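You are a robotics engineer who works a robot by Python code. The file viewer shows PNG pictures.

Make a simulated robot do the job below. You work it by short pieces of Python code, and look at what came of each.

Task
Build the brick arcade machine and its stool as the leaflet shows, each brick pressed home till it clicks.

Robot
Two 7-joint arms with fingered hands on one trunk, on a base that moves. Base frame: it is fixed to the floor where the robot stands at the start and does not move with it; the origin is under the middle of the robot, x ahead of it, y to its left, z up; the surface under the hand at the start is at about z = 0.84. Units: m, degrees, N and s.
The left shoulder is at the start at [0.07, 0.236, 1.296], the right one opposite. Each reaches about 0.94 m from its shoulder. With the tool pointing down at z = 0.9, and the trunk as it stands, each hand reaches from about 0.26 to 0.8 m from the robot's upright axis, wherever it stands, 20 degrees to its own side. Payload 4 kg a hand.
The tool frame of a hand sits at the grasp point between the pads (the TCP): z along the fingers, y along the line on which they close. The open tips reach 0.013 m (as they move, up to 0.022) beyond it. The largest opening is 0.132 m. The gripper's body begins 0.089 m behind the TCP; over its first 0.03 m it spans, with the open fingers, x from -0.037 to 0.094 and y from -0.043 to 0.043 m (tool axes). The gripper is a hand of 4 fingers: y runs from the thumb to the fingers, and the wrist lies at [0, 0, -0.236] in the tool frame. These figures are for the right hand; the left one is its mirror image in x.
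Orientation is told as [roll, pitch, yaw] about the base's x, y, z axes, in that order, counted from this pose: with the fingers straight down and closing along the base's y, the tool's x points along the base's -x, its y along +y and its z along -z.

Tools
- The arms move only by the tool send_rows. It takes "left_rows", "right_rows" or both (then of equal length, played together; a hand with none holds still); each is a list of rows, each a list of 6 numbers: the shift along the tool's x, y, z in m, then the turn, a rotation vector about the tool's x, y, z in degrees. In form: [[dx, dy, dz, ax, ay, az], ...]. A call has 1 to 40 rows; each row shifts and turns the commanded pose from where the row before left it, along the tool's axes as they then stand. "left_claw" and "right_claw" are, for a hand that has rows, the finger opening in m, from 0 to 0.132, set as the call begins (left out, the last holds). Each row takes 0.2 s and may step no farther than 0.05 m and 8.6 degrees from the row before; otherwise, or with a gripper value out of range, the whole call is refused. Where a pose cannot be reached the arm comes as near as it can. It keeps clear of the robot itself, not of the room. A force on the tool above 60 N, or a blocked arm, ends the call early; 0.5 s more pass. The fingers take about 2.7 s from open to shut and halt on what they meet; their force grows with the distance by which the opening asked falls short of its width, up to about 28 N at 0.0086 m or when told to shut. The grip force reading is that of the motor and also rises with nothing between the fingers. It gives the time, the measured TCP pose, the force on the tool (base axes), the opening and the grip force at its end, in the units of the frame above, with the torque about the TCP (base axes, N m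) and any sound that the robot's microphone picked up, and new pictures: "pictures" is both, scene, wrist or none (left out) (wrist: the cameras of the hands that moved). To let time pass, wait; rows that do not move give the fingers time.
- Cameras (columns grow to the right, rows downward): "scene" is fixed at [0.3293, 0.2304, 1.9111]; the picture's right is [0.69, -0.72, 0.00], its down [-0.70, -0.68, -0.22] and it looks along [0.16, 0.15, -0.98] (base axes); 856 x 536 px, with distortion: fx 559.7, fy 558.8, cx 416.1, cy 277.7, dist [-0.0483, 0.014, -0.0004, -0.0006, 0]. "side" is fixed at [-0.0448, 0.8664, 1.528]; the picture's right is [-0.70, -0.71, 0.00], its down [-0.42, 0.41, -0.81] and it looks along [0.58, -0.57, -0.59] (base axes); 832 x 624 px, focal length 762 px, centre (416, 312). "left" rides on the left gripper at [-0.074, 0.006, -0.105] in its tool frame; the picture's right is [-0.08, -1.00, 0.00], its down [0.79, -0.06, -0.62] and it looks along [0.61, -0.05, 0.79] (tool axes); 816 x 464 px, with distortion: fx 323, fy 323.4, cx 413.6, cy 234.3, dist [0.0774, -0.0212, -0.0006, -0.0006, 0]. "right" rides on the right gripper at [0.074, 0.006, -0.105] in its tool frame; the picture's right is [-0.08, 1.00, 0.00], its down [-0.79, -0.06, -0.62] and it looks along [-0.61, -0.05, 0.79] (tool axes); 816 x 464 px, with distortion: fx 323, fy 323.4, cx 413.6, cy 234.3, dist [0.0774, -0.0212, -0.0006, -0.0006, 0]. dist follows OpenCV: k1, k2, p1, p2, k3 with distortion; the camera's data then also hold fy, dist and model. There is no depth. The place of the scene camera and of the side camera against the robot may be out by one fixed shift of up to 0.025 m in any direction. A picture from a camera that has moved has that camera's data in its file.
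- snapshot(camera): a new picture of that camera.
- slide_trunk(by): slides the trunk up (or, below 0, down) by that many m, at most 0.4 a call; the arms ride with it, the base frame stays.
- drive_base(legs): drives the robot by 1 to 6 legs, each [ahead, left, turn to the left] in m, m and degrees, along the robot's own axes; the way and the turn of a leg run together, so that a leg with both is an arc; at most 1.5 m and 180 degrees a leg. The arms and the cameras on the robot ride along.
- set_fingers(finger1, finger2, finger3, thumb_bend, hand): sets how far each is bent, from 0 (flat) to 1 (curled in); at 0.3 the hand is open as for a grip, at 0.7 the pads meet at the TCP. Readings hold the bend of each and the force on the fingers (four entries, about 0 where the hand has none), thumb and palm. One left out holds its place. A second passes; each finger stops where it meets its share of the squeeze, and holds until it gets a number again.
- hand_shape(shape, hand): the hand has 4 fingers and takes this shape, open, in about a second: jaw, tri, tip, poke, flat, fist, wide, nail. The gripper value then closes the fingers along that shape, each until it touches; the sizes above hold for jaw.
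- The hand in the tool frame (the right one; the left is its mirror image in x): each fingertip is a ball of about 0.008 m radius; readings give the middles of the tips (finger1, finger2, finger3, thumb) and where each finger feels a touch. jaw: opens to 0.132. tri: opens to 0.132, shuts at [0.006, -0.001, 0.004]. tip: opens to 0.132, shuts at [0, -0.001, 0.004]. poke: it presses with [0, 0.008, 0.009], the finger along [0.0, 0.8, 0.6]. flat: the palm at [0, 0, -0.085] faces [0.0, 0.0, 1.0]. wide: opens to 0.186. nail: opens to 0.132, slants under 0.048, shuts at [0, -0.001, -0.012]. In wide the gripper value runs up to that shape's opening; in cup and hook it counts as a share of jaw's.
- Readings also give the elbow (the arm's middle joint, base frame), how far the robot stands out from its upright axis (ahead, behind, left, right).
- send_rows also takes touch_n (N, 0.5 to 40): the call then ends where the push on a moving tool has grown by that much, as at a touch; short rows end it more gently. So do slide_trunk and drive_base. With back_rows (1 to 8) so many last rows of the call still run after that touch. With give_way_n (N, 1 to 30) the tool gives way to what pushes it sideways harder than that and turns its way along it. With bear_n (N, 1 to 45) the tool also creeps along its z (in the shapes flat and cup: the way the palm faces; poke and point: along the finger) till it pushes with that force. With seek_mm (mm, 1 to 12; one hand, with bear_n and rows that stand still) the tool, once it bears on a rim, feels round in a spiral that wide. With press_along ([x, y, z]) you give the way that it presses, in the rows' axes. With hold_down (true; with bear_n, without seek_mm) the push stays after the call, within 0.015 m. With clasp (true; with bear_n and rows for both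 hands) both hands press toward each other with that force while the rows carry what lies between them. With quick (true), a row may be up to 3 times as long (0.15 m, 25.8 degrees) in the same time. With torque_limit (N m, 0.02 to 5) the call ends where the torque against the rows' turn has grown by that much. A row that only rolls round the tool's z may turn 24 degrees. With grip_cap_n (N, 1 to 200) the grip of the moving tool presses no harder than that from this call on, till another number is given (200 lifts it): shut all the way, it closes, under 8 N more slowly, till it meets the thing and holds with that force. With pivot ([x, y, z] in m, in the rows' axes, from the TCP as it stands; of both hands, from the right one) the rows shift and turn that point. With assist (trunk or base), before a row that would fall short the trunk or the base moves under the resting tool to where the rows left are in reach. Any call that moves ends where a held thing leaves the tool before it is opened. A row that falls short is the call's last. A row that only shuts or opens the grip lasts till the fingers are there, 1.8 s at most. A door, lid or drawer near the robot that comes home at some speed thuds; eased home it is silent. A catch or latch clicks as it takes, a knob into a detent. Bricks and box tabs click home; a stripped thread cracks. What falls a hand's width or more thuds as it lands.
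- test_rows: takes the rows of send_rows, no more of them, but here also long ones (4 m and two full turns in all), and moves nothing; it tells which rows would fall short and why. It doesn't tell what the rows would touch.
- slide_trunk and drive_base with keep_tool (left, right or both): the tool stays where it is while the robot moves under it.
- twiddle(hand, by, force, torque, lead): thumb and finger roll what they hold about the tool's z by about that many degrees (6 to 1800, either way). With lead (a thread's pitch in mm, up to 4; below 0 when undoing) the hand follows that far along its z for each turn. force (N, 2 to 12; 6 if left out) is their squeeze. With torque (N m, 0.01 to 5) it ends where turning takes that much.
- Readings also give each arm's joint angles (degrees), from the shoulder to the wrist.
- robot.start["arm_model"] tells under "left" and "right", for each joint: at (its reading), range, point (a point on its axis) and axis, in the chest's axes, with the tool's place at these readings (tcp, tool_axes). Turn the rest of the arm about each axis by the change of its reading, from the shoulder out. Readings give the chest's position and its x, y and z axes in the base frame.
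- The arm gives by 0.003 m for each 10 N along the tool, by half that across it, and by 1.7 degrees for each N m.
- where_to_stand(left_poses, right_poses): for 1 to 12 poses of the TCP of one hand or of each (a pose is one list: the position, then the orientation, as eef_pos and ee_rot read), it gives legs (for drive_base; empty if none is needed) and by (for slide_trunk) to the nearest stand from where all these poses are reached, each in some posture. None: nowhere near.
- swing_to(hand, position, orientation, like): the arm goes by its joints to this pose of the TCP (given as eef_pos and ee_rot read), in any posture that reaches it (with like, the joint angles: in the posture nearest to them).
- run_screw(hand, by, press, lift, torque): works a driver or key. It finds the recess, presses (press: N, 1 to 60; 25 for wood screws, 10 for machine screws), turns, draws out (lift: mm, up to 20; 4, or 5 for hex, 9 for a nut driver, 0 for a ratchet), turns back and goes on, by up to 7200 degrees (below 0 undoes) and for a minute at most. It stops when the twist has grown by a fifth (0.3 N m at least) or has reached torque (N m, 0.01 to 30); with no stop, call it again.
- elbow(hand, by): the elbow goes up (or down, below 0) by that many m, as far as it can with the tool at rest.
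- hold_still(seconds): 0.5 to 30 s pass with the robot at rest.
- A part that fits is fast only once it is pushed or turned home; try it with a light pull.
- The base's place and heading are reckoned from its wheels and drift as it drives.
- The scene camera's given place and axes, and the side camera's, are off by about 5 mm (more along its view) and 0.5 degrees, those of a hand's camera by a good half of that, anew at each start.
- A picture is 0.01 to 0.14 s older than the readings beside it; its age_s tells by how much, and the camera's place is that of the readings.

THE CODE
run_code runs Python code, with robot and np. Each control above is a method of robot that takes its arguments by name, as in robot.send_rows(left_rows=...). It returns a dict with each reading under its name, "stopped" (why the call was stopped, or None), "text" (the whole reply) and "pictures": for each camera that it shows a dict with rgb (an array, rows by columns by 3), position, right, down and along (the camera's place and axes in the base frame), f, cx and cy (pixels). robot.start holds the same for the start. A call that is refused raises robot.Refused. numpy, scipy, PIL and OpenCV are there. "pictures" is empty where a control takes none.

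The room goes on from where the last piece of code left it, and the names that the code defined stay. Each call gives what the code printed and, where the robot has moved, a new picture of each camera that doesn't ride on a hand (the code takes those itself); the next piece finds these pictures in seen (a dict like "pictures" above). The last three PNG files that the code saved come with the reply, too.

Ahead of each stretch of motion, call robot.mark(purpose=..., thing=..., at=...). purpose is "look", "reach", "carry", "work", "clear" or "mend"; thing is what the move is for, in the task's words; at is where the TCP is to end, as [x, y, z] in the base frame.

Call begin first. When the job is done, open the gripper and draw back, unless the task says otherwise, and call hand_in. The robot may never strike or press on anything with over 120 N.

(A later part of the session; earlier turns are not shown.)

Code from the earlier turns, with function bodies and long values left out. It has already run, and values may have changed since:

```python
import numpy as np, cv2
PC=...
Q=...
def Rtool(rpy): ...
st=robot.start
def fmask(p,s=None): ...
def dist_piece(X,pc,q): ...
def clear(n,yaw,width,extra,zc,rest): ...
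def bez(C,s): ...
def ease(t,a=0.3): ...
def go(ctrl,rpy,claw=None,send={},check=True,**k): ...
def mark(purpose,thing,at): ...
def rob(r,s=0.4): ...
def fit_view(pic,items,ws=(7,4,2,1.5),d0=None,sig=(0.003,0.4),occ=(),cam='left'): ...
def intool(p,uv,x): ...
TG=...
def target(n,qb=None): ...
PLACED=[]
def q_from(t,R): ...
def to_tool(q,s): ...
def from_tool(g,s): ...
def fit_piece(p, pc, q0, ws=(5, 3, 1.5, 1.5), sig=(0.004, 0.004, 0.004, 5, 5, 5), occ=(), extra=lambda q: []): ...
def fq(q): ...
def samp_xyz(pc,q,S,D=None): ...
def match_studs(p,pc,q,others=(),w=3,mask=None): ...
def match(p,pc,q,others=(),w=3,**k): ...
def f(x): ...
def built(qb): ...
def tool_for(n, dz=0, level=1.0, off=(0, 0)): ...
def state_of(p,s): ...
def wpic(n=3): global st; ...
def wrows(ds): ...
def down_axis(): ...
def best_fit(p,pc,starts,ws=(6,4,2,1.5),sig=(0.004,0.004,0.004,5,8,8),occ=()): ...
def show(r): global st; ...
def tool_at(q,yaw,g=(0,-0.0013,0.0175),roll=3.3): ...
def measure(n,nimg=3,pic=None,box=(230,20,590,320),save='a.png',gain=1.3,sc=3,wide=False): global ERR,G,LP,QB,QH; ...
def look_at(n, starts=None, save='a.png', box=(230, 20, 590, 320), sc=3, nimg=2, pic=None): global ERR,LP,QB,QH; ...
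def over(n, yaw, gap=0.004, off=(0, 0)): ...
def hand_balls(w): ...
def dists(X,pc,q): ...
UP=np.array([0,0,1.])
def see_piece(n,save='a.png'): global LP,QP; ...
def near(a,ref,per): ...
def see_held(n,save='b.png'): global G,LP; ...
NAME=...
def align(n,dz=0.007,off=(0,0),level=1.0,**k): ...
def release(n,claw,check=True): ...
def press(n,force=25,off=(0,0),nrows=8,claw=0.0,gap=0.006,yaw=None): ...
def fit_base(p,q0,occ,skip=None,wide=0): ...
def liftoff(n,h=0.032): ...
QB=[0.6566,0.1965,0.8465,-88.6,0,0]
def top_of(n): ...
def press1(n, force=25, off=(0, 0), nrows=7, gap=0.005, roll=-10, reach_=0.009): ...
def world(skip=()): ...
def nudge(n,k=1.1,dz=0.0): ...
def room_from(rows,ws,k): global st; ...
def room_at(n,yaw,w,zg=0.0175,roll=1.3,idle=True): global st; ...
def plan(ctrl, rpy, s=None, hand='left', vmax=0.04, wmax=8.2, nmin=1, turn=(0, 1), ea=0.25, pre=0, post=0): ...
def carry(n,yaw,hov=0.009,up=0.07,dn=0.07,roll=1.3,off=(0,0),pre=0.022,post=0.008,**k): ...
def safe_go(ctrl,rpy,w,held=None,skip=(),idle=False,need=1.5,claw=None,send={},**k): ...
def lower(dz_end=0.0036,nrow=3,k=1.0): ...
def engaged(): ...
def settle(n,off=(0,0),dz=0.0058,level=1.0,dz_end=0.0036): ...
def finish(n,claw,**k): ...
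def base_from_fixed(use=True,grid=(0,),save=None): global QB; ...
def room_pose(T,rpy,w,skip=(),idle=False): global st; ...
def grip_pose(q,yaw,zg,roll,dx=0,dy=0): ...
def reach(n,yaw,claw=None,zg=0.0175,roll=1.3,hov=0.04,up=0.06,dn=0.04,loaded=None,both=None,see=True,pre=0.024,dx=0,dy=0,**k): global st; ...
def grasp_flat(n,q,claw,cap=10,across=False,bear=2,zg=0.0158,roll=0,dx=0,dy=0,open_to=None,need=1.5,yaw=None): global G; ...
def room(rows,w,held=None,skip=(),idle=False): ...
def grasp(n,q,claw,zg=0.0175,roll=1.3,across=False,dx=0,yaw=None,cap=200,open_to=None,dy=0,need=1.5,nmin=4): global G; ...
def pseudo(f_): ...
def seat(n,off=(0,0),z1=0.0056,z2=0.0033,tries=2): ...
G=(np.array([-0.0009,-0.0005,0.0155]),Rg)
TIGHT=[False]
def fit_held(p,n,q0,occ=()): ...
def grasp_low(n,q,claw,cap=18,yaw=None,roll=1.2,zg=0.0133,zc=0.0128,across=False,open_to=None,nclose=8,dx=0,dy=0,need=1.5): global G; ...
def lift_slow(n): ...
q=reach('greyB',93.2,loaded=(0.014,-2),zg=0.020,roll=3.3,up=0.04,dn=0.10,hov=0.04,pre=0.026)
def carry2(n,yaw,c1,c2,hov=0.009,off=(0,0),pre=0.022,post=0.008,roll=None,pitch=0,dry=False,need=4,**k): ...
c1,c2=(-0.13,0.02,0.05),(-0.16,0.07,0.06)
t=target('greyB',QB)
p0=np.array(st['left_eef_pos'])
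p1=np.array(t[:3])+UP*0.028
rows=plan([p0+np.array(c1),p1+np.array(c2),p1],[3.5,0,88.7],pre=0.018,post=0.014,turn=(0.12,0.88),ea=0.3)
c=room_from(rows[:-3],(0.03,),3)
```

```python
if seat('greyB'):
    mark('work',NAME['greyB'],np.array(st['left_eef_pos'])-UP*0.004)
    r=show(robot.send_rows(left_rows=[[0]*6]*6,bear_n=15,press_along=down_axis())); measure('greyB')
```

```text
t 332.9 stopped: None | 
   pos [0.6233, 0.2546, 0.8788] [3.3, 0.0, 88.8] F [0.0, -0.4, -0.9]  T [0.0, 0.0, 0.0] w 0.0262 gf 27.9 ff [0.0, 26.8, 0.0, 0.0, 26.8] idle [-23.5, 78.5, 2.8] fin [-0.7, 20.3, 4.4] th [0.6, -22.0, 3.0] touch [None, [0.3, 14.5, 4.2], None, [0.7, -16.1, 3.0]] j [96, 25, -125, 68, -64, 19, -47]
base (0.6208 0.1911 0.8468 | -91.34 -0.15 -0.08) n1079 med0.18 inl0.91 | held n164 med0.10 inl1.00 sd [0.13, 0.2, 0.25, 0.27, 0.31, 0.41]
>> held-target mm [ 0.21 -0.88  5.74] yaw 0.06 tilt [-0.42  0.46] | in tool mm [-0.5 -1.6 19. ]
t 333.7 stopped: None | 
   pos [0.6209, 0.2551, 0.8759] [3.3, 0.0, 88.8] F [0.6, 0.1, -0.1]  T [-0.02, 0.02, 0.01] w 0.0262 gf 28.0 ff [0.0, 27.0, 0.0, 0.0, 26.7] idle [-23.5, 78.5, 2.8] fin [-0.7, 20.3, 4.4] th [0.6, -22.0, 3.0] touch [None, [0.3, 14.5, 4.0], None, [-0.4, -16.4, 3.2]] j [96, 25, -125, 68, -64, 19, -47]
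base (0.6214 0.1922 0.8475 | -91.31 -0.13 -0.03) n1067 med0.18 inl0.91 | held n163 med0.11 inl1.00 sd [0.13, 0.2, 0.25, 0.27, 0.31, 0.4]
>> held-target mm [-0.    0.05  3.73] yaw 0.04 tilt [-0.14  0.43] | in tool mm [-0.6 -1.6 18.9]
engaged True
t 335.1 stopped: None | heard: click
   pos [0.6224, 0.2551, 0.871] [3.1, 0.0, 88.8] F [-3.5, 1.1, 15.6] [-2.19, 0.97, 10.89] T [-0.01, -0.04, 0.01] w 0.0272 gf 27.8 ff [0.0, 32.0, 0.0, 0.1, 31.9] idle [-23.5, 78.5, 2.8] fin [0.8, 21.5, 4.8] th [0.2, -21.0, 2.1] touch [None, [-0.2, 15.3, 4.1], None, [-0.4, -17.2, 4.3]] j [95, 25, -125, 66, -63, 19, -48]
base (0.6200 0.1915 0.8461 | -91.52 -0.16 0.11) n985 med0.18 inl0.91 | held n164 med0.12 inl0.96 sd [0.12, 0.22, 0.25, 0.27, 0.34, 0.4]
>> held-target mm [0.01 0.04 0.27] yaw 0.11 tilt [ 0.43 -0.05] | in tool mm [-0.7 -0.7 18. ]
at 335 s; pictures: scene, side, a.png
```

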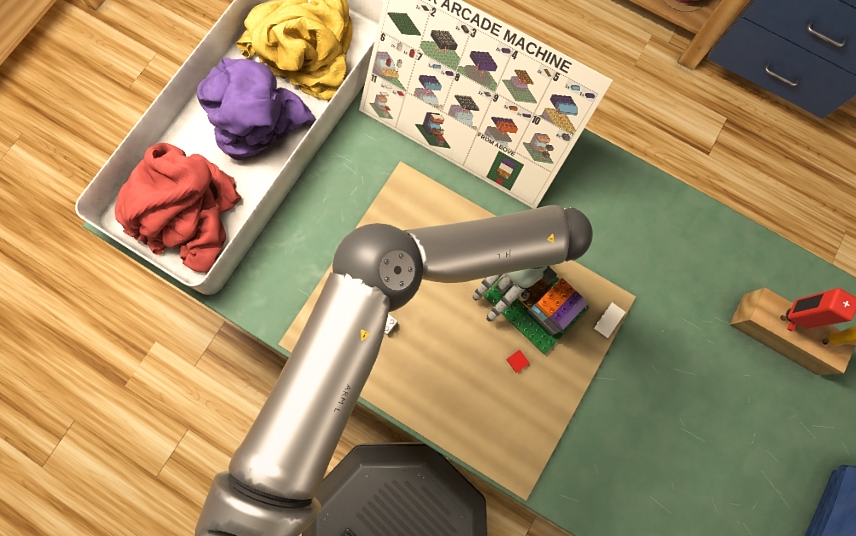

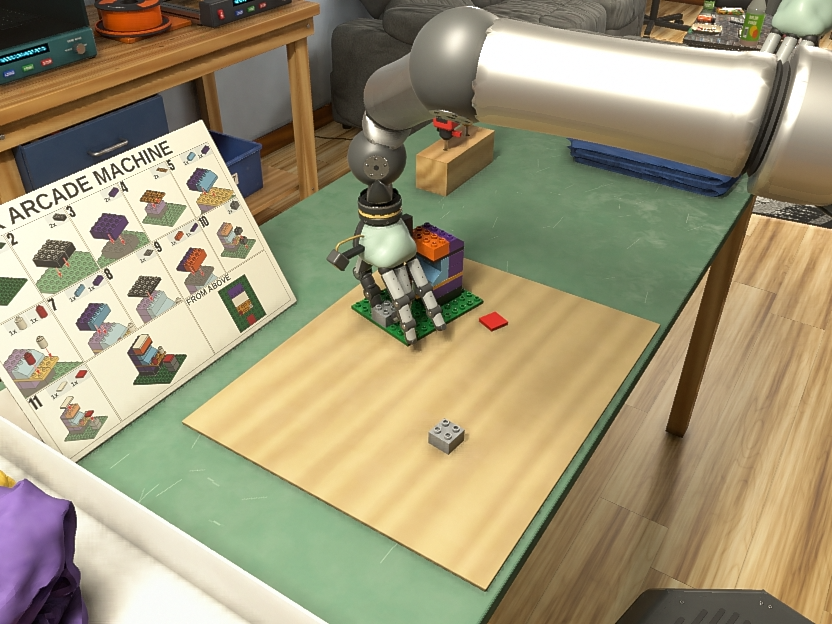

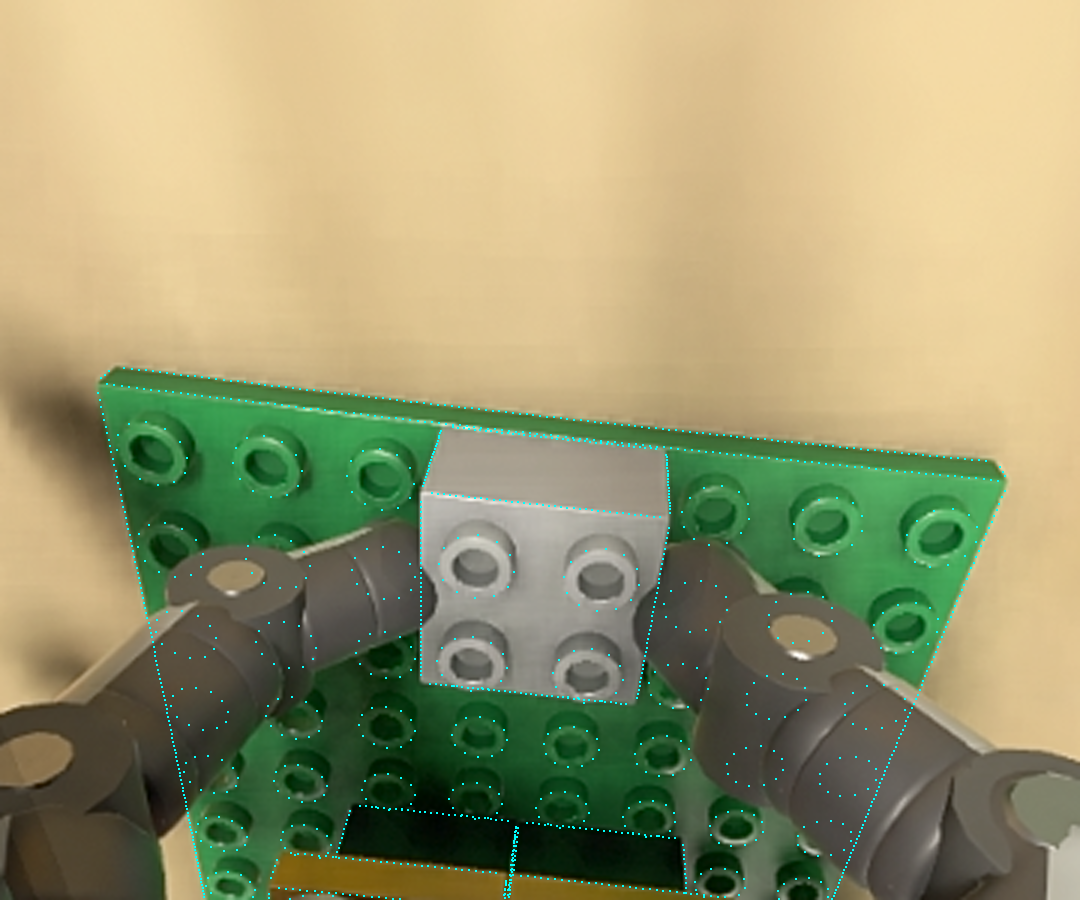

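```python
PLACED.append('greyB'); TIGHT[0]=False; mark('clear',NAME['greyB'],np.array(st['left_eef_pos'])+UP*0.03)
show(robot.send_rows(left_rows=wrows([[0,0,0.005],[0,0,0.004],[0,0,0],[0,0,0.001]]),left_claw=0.046))
q=reach('greyA',96,zg=0.019,roll=3.3,up=0.06,dn=0.04,pre=0.026)
base_from_fixed()
```

```text
t 336.4 stopped: None | 
   pos [0.6227, 0.2554, 0.8753] [3.3, 0.0, 88.7] F [0.5, 0.0, 0.1]  T [-0.01, 0.02, 0.02] w 0.047 gf 0.0 ff [0.0, 0.0, 0.0, 0.0, 0.0] idle [-22.6, 96.4, -6.7] fin [-0.2, 30.7, 5.2] th [0.6, -33.0, 3.2] touch  j [96, 25, -125, 67, -64, 19, -48]
room after row 3 [(25.1, 'greyA', 'row8.0', 'ball3'), (27.8, 'greyB', 'row0.2', 'ball3')]
t 339.5 stopped: None | 
   pos [0.3908, 0.3682, 0.9044] [3.2, -0.2, 95.8] F [-0.7, -0.2, -1.0]  T [0.0, -0.01, 0.02] w 0.0471 gf 0.0 ff [0.0, 0.1, 0.0, 0.1, 0.0] idle [-23.2, 102.9, -12.5] fin [-0.2, 30.7, 5.2] th [0.6, -33.0, 3.2] touch  j [107, 69, -126, 120, -72, -2, -36]
   rows 11 err mm [ 0.4 -1.  -0.9]
piece greyA (0.3903 0.3689 0.8462 | -84.19 -0.04 -0.01) moved mm [ 0.5 -0.2 -0.1] yaw -0.33 {'n': 179, 'med': 0.11, 'inl': 0.98, 'sd': array([0.08, 0.23, 0.47, 0.33, 0.14, 0.15])}
   scene (0.6196 0.1908 0.8468 | -91.40) 332 0.93 0.15
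   side (0.6194 0.1911 0.8468 | -91.32) 320 0.85 0.21
   work moved mm [-0.5 -0.7] deg 0.1
at 340 s; pictures: scene, side, a.png
```

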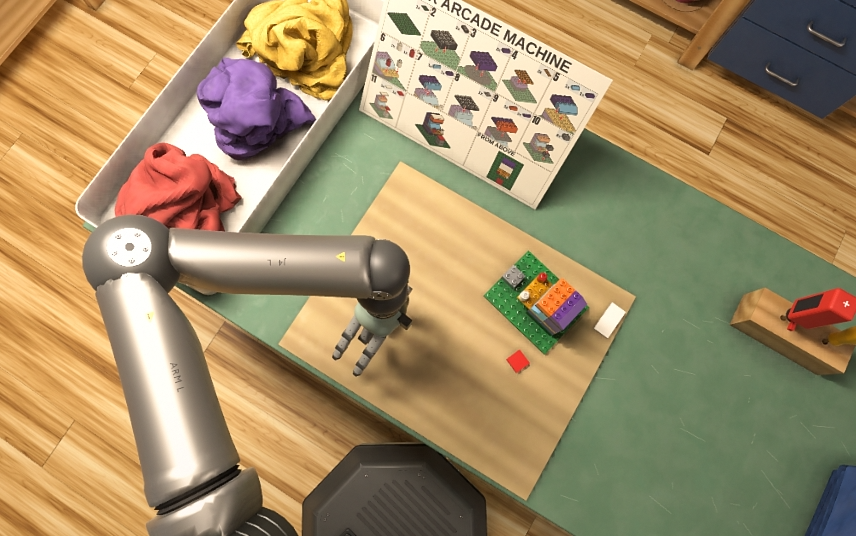

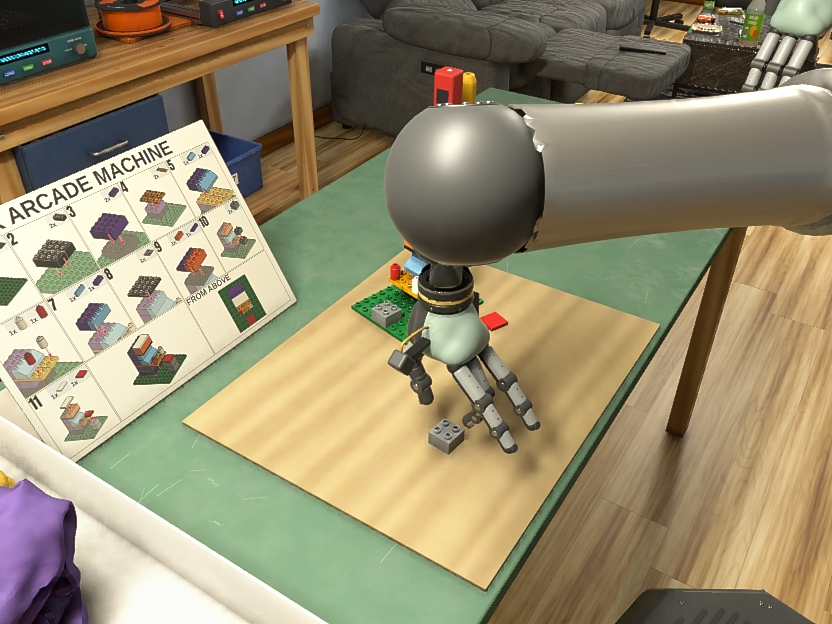

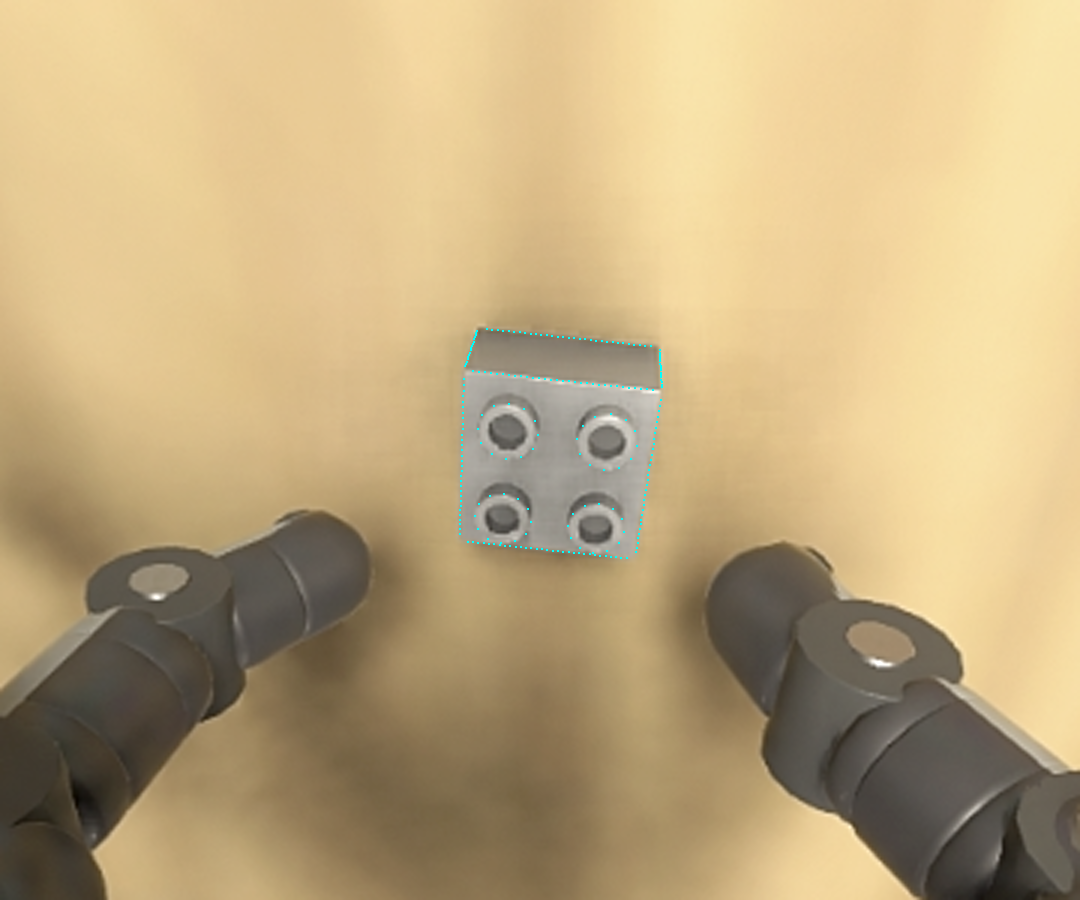

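```python
grasp('greyA',q,0.010,zg=0.0195,roll=3.3,yaw=95.8,dy=-0.001)
assert abs(st['left_gripper_width']-0.0262)<0.003 and abs(G[0][0])<0.004
TIGHT[0]=True
carry2('greyA',88.6,(0,0,0.06),(-0.01,0.02,0.06),post=0.010,pre=0.016)
```

```text
room [(144.8, 'base', 'row4.0', 'ball5'), (177.8, 'greyB', 'row4.0', 'ball5')]
t 340.8 stopped: None | 
   pos [0.3907, 0.3674, 0.8664] [3.5, 0.6, 95.6] F [-0.7, -0.9, -0.8]  T [0.0, -0.01, -0.01] w 0.0471 gf 0.0 ff [0.0, 0.1, 0.1, 0.0, 0.1] idle [-23.2, 102.9, -12.5] fin [-0.2, 30.7, 5.2] th [0.6, -33.0, 3.2] touch  j [102, 68, -127, 117, -67, -5, -38]
   rows 4 err mm [ 0.7 -1.5  0.6]
t 342.2 stopped: None | 
   pos [0.3907, 0.3671, 0.8663] [3.5, 0.7, 95.6] F [0.9, 0.5, -0.8] [0.15, 0.22, 0.11] T [-0.01, -0.01, 0.03] w 0.0261 gf 28.0 ff [0.0, 28.1, 0.0, 0.0, 28.1] idle [-23.7, 91.7, -3.1] fin [-0.1, 20.6, 4.3] th [0.5, -22.4, 3.2] touch [None, [-1.4, 15.0, 5.6], None, [-0.1, -16.1, 2.8]] j [102, 68, -126, 117, -66, -5, -38]
held (0.3898 0.3690 0.8481 | -84.55 -0.52 0.71) {'n': 163, 'med': 0.16, 'inl': 1.0, 'sd': array([0.18, 0.26, 0.36, 0.36, 0.39, 0.54])} in tool [-1.9 -1.4 18.3]
room [(4.6, 'greyB', 'row12.0', 'ball34'), (17.2, 'yelB', 'row11.0', 'ball32')]
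t 345.5 stopped: None | 
   pos [0.6232, 0.2567, 0.8994] [3.3, -0.5, 88.9] F [0.2, -0.3, -0.4]  T [-0.01, 0.01, 0.01] w 0.0261 gf 28.0 ff [0.0, 27.8, 0.0, 0.1, 27.9] idle [-23.0, 86.1, 1.0] fin [-0.1, 20.6, 4.3] th [0.5, -22.4, 3.2] touch [None, [0.2, 14.7, 5.3], None, [0.5, -16.0, 3.0]] j [96, 26, -120, 68, -69, 17, -49]
   rows 12 err mm [ 1.4  3.8 -0.7]
base (0.6194 0.1902 0.8474 | -91.41 -0.08 -0.02) n1214 med0.19 inl0.89 | held n166 med0.10 inl1.00 sd [0.12, 0.19, 0.24, 0.27, 0.31, 0.4]
>> held-target mm [0.98 2.47 8.65] yaw 0.14 tilt [0.6  0.65] | in tool mm [-2.1 -1.4 18.1]
at 346 s; pictures: scene, side, b.png, a.png
```

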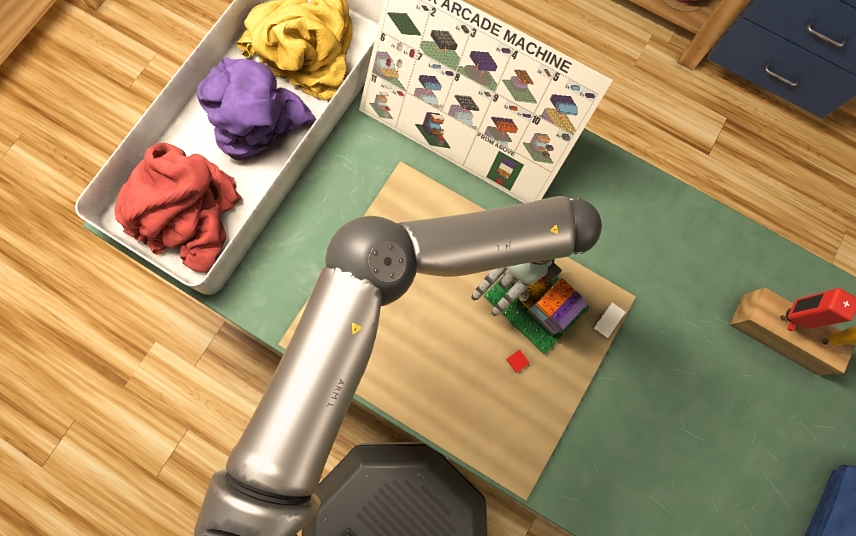

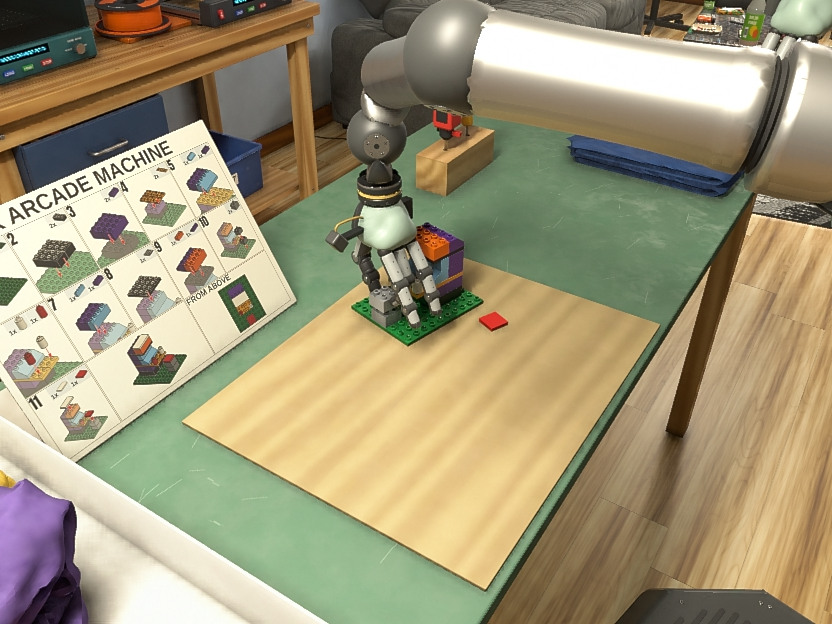

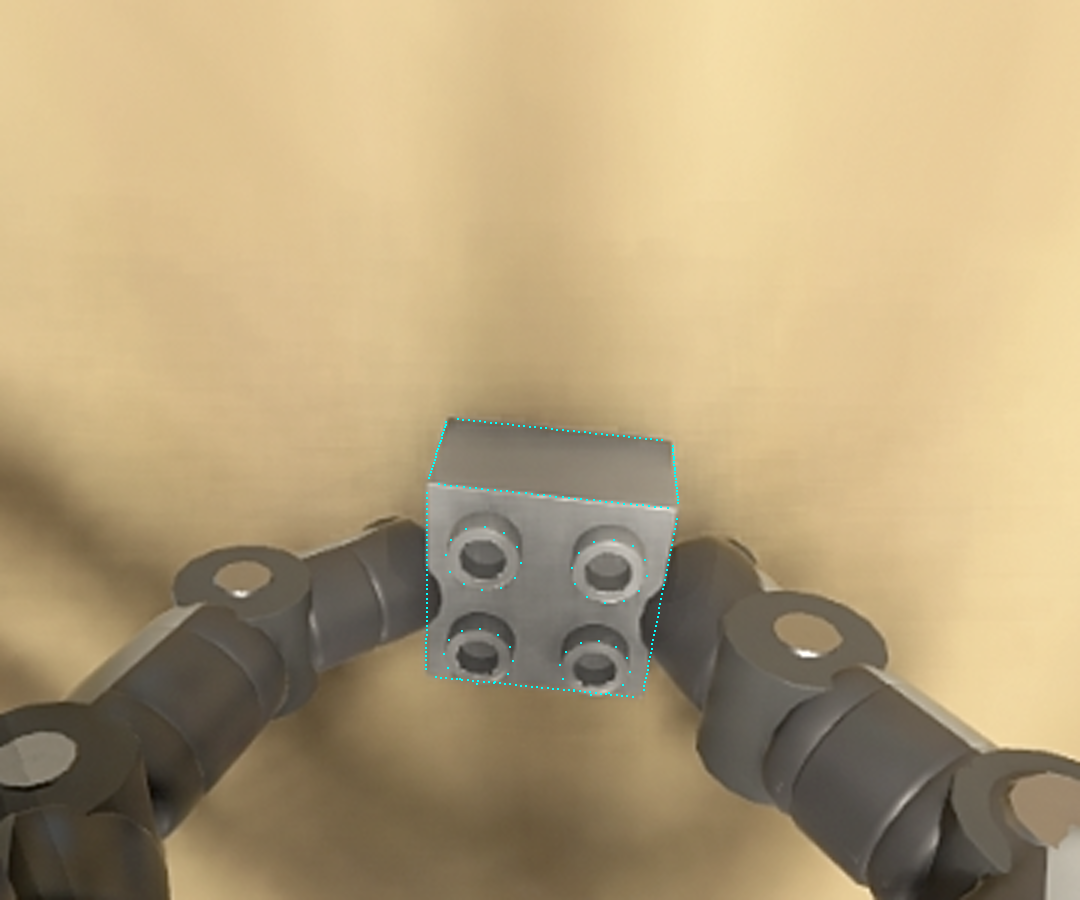

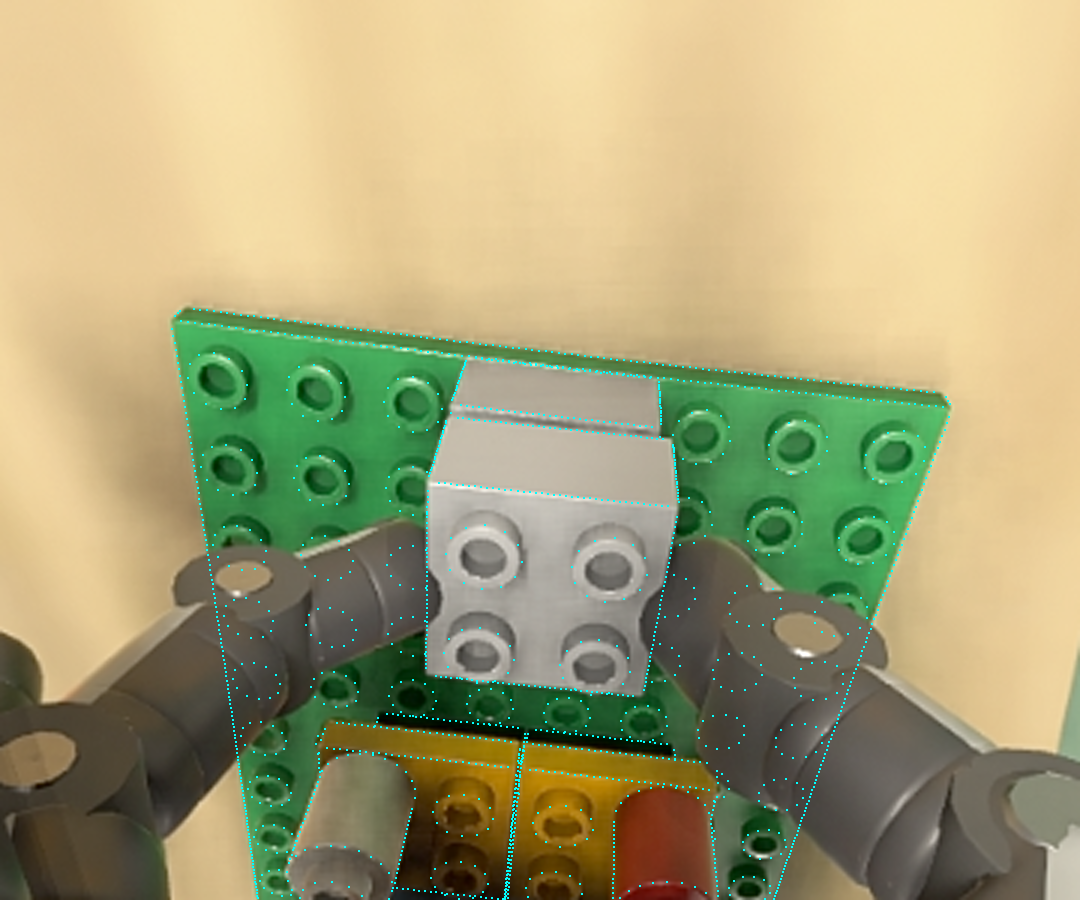

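```python
if seat('greyA'):
    mark('work',NAME['greyA'],np.array(st['left_eef_pos'])-UP*0.004)
    r=show(robot.send_rows(left_rows=[[0]*6]*6,bear_n=15,press_along=down_axis())); measure('greyA')
```

```text
t 346.4 stopped: None | 
   pos [0.6225, 0.2527, 0.8955] [3.3, -0.5, 88.9] F [-1.2, -0.7, -0.7]  T [-0.01, 0.0, 0.01] w 0.0261 gf 27.9 ff [0.1, 27.9, 0.1, 0.0, 27.9] idle [-23.0, 86.1, 1.0] fin [-0.1, 20.6, 4.3] th [0.5, -22.4, 3.2] touch [None, [-0.4, 15.7, 5.3], None, [-0.2, -15.9, 2.4]] j [96, 26, -120, 68, -69, 17, -48]
base (0.6199 0.1903 0.8470 | -91.34 -0.08 -0.04) n1232 med0.19 inl0.89 | held n166 med0.11 inl1.00 sd [0.12, 0.19, 0.24, 0.27, 0.31, 0.4]
>> held-target mm [ 0.32 -0.41  5.76] yaw 0.17 tilt [0.7  0.61] | in tool mm [-2.2 -1.4 18.1]
t 347.2 stopped: None | 
   pos [0.6211, 0.2512, 0.8941] [3.3, -0.5, 88.9] F [-0.7, 2.0, 2.5]  T [0.0, -0.01, 0.0] w 0.0261 gf 27.7 ff [0.0, 28.2, 0.0, 0.0, 28.0] idle [-23.0, 86.1, 1.0] fin [-0.1, 20.6, 4.3] th [0.5, -22.4, 3.2] touch [None, [-0.1, 15.3, 4.5], None, [0.2, -16.3, 3.4]] j [96, 26, -120, 68, -68, 17, -48]
base (0.6196 0.1911 0.8469 | -91.40 0.02 -0.01) n1237 med0.19 inl0.89 | held n167 med0.10 inl1.00 sd [0.12, 0.19, 0.24, 0.27, 0.31, 0.39]
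>> held-target mm [-0.03 -0.33  3.76] yaw 0.12 tilt [1.9  0.68] | in tool mm [-2.5 -1.3 17.9]
engaged True
t 348.5 stopped: None | 
   pos [0.6219, 0.2513, 0.8895] [3.2, -0.6, 89.0] F [-1.2, 3.4, 13.3] [-1.11, 1.54, 10.13] T [-0.01, 0.0, 0.0] w 0.0264 gf 27.5 ff [0.0, 30.8, 0.0, 0.1, 29.5] idle [-23.0, 86.1, 1.0] fin [-0.1, 20.6, 4.3] th [0.5, -22.4, 3.2] touch [None, [-0.9, 15.8, 4.8], None, [0.2, -15.7, 3.2]] j [95, 26, -120, 67, -68, 16, -49]
base (0.6196 0.1913 0.8469 | -91.42 -0.05 -0.03) n1233 med0.19 inl0.90 | held n161 med0.12 inl0.99 sd [0.12, 0.21, 0.25, 0.28, 0.34, 0.4]
>> held-target mm [ 0.01 -0.09  0.59] yaw 0.06 tilt [1.79 0.21] | in tool mm [-2.5 -0.8 17.1]
at 349 s; pictures: scene, side, a.png
```

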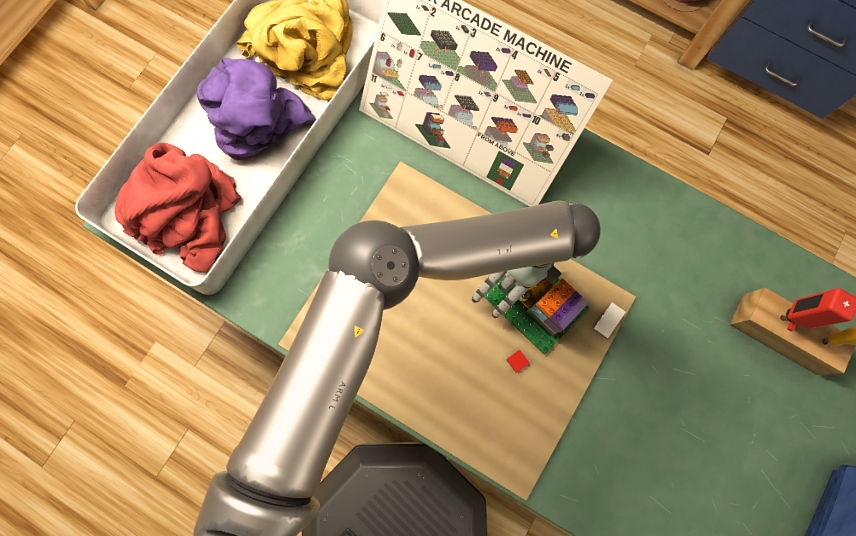

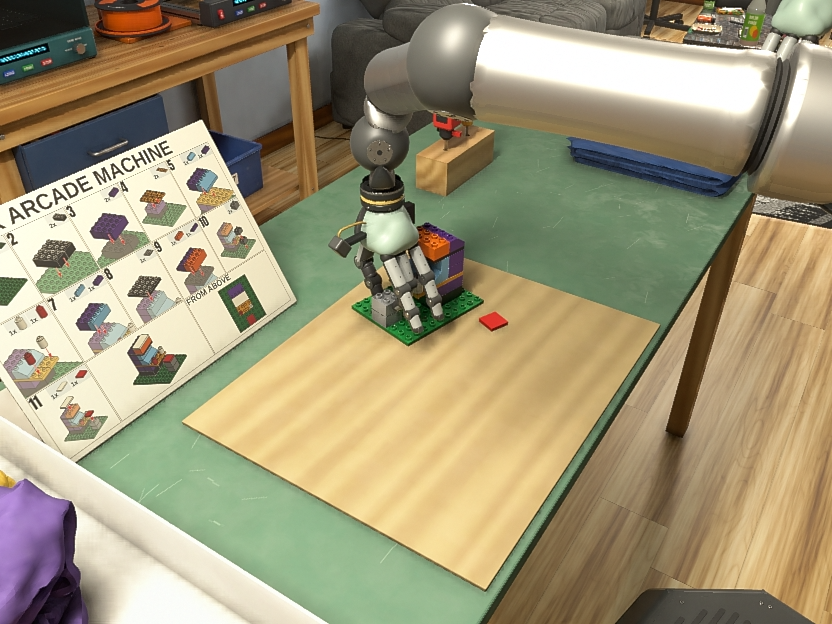

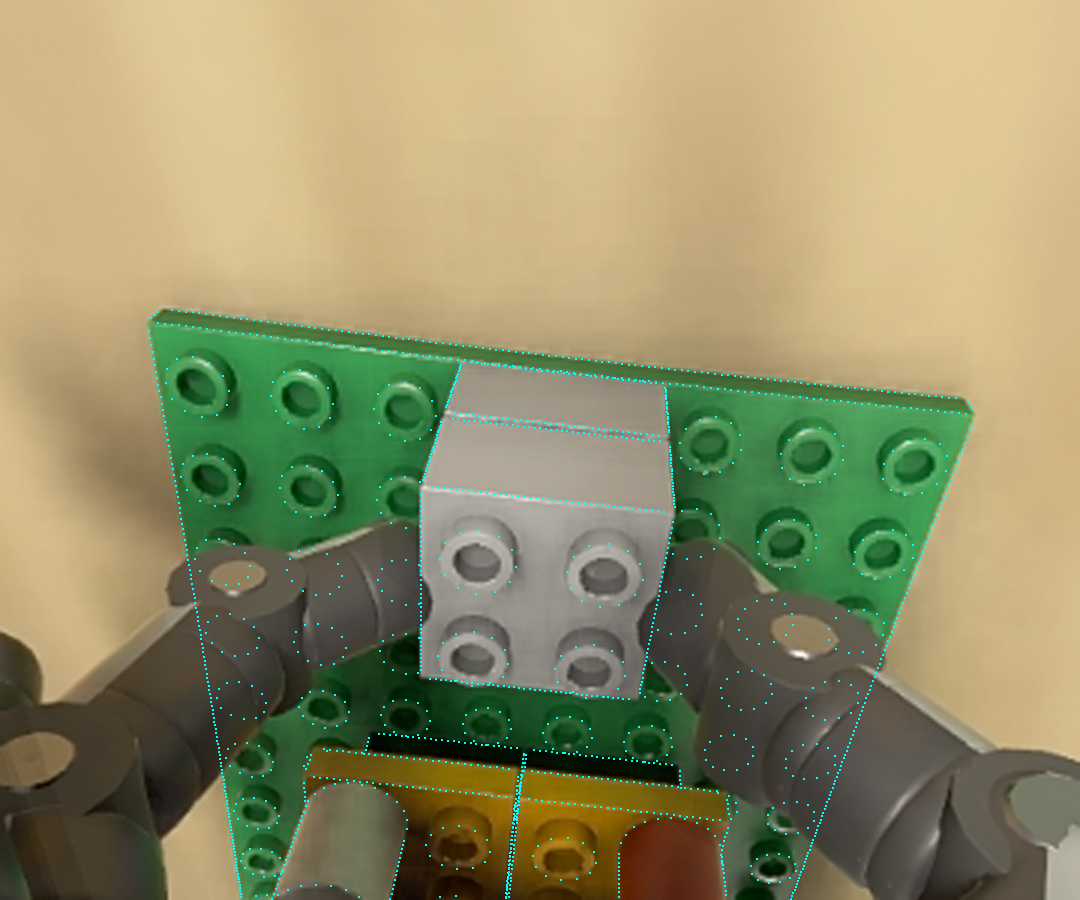

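```python
r=show(robot.send_rows(left_rows=wrows([[0,0.0007,0],[0,0.0006,0]])+[[0]*6]*3,bear_n=18,press_along=down_axis())); measure('greyA')
```

```text
t 349.8 stopped: None | heard: click
   pos [0.6226, 0.2527, 0.8895] [3.2, -0.2, 89.1] F [-1.0, 1.3, 16.6] [-0.74, 2.41, 17.31] T [-0.02, 0.03, -0.07] w 0.0265 gf 27.5 ff [0.1, 31.0, 0.0, 0.0, 30.6] idle [-23.0, 86.1, 1.0] fin [0.7, 21.2, 4.8] th [0.2, -21.5, 2.6] touch [None, [0.1, 15.9, 3.0], None, [-0.5, -15.0, 3.4]] j [95, 26, -120, 66, -68, 17, -49]
base (0.6201 0.1916 0.8465 | -91.39 -0.08 0.03) n1200 med0.19 inl0.89 | held n165 med0.12 inl0.98 sd [0.12, 0.22, 0.25, 0.27, 0.35, 0.39]
>> held-target mm [ 0.02 -0.02  0.1 ] yaw 0.10 tilt [-0.13  0.25] | in tool mm [-2.2 -0.6 16.7]
at 350 s; pictures: scene, side, a.png
```

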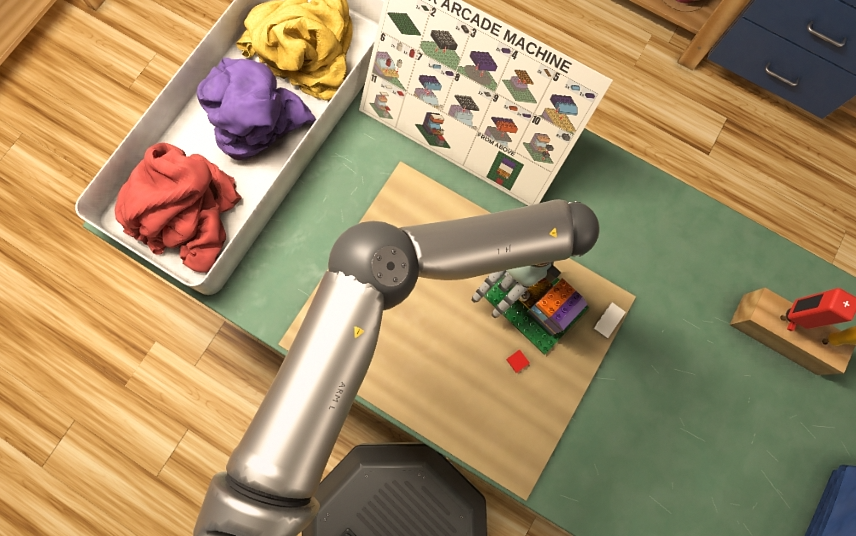

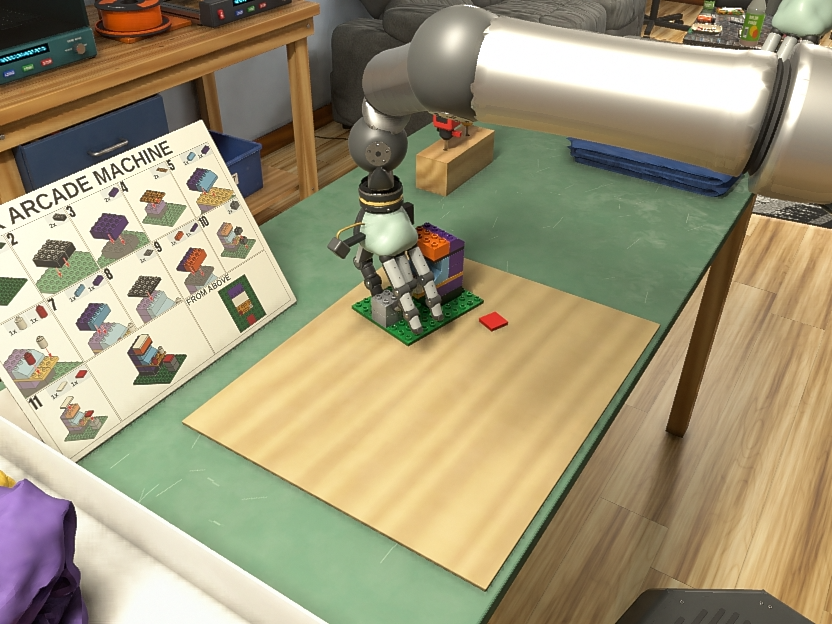

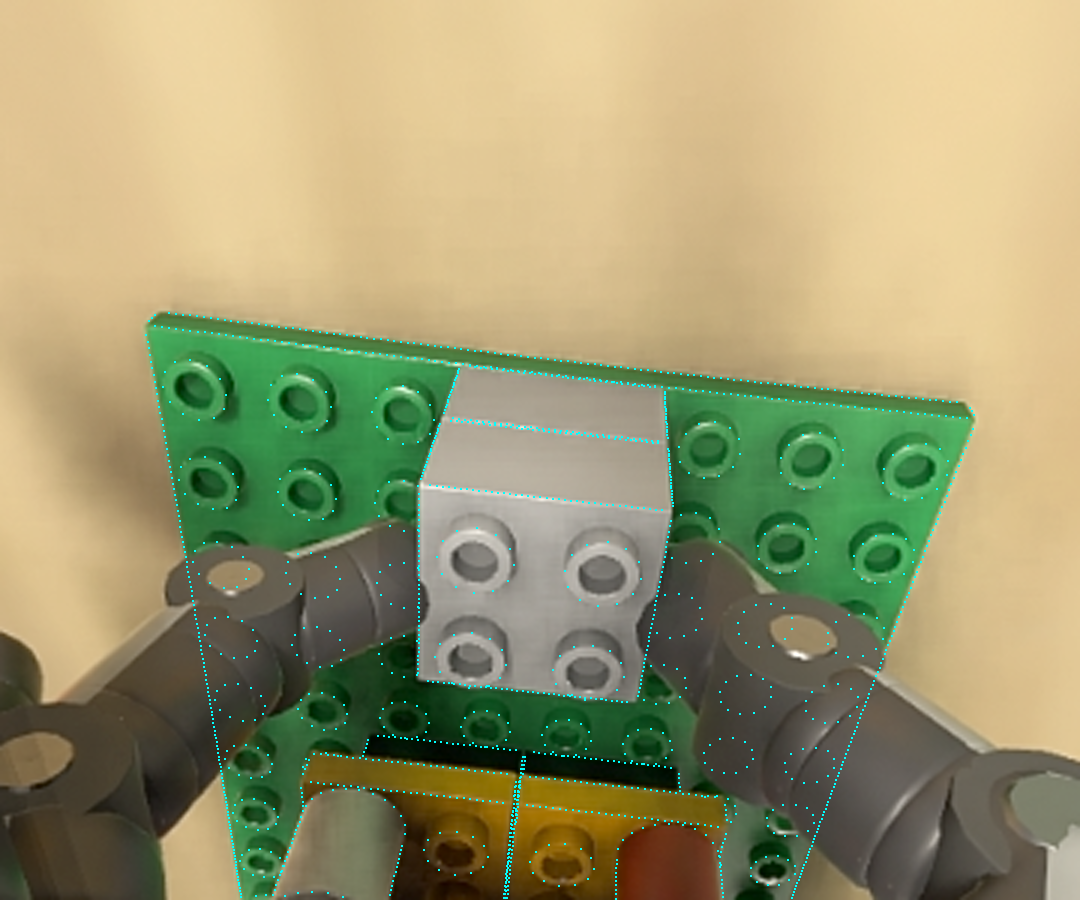

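```python
PLACED.append('greyA'); TIGHT[0]=False; mark('clear',NAME['greyA'],np.array(st['left_eef_pos'])+UP*0.004)
T=np.array(st['left_eef_pos'])
print([room_pose(T,st['left_ee_rot'],w,skip=('greyA','greyB')) for w in (0.05,0.09,0.132)])
show(robot.send_rows(left_rows=wrows([[0,0,0.004],[0,0,0.003]])))
r=show(robot.hand_shape(shape='nail',hand='left')); print(r['left_bend'],r['left_fingertips'])
look_at('greyA')
```

```text
[[(16.3, 'base', 'ball3'), (19.1, 'yelA', 'ball4')], [(15.2, 'base', 'ball3'), (25.7, 'yelA', 'ball4')], [(16.8, 'base', 'ball3'), (28.2, 'white', 'ball11')]]
t 350.4 stopped: None | 
   pos [0.6221, 0.2523, 0.89] [3.5, -0.2, 88.9] F [0.5, 0.2, 2.9]  T [-0.02, 0.0, -0.03] w 0.0266 gf 28.3 ff [0.0, 28.9, 0.0, 0.0, 29.9] idle [-23.0, 86.1, 1.0] fin [0.3, 20.1, 4.8] th [0.3, -21.9, 2.8] touch [None, [-0.1, 16.5, 4.4], None, [0.6, -15.7, 3.0]] j [95, 26, -120, 67, -68, 17, -49]
t 351.3 stopped: None | 
   pos [0.6222, 0.253, 0.8891] [3.5, -0.3, 89.0] F [0.2, -0.5, 0.4]  T [0.03, -0.01, -0.03] w 0.1301 gf 0.0 ff [0.0, 0.1, 0.0, 0.0, 0.0] idle [-22.9, 102.1, -11.9] fin [-0.3, 66.7, 7.9] th [-0.1, -70.7, 5.9] touch  j [95, 26, -120, 67, -68, 17, -49]
[0.0, 0.34, 0.01, 0.32] [[-0.0229, 0.1021, -0.0119], [-0.0003, 0.0667, 0.0079], [0.0229, 0.1016, -0.0123], [-0.0001, -0.0707, 0.0059]]
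base (0.6206 0.1917 0.8479 | -91.29 -0.10 -0.10) n1568 med0.17 inl0.93 | piece n195 med0.09 inl0.98 sd [0.13, 0.21, 0.22, 0.27, 0.36, 0.44]
>> piece-target mm [ 0.1  -0.01  0.22] ang [ 0.18 -0.32  0.15] in tool [-1.8 -1.4 15.7]
at 351 s; pictures: scene, side, a.png
```

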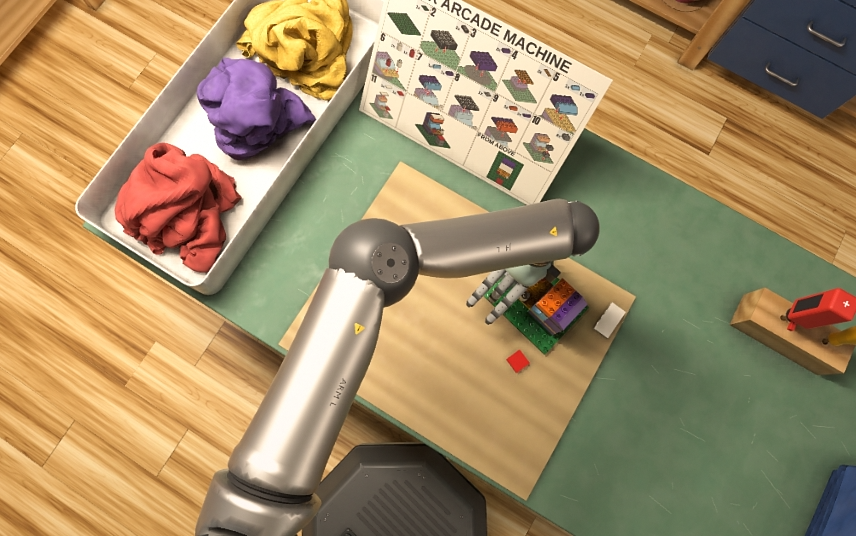

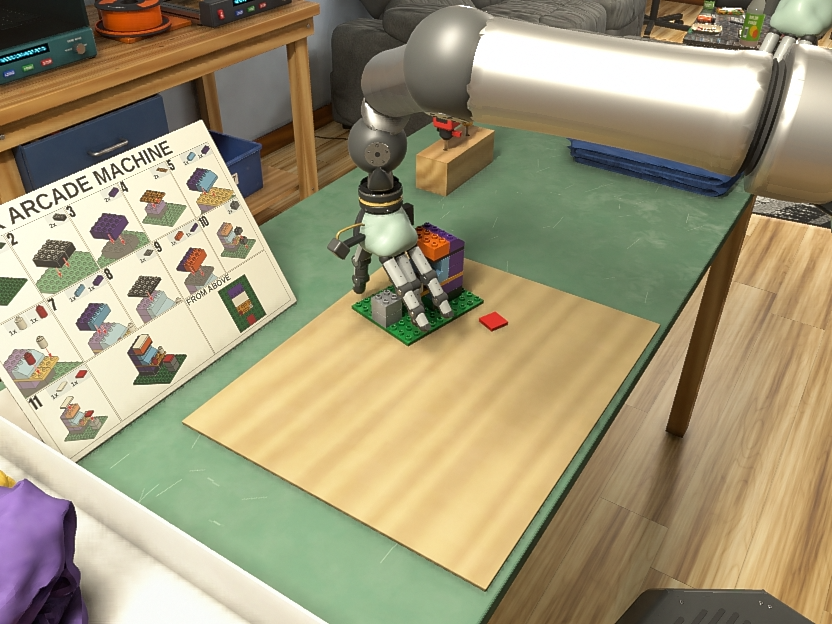

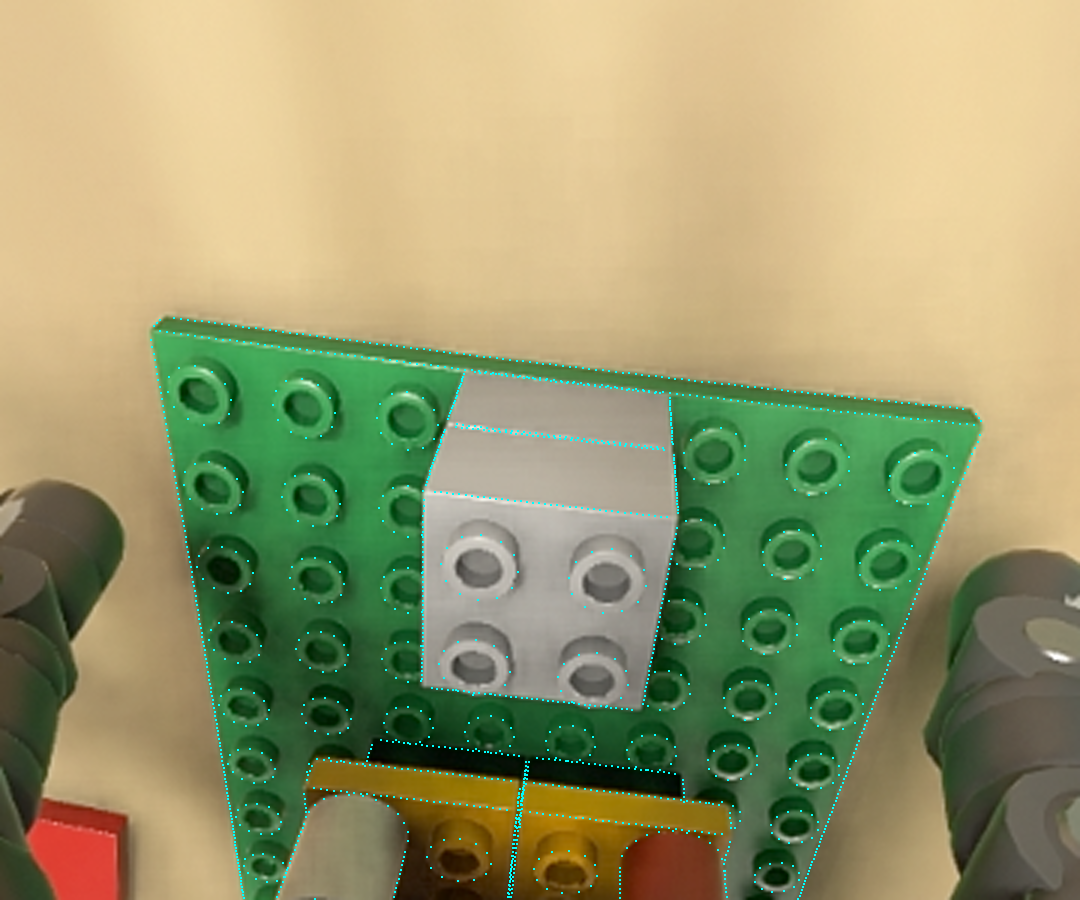

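```python
p0=np.array(st['left_eef_pos']); T,rpy=grip_pose(Q['rtile'],169.0,0.003,0); p1=T+UP*0.045
def room_var(rows,w0,w1,rate=0.0085):
    out=[]
    for k in range(len(rows)):
        w=max(w1,w0-rate*max(k-1,0)) if w1<w0 else min(w1,w0+rate*k)
        for ww in (w,max(w1,w-0.02) if w1<w0 else w):
            c=room_from(rows[:k+1],(ww,),k)[0]; out.append((float(c[0]),c[1],k,c[3]))
    return sorted(out)[:3]
for c1,c2,tn in (((0,0.0,0.06),(-0.03,0.07,0.04),(0.2,0.9)),((-0.03,0.02,0.06),(-0.03,0.08,0.03),(0.2,0.9)),((-0.05,0.03,0.06),(-0.02,0.08,0.03),(0.25,0.9))):
    rows=plan([p0+np.array(c1),p1+np.array(c2),p1],rpy,pre=0.028,turn=tn,ea=0.3)
    print(len(rows),room_var(rows,0.132,0.044),robot.test_rows(left_rows=rows)['text'].split('\n')[0][:100])
```

```text
20 [(10.7, 'white', 9, 'ball3'), (13.0, 'white', 8, 'ball3'), (13.3, 'white', 9, 'ball3')] every row is in reach
20 [(13.7, 'base', 0, 'ball3'), (15.6, 'base', 0, 'ball3'), (15.7, 'base', 1, 'ball3')] every row is in reach
22 [(13.6, 'base', 0, 'ball3'), (14.9, 'greyA', 6, 'ball3'), (15.3, 'base', 1, 'ball3')] every row is in reach
at 351 s; pictures: scene, side
```

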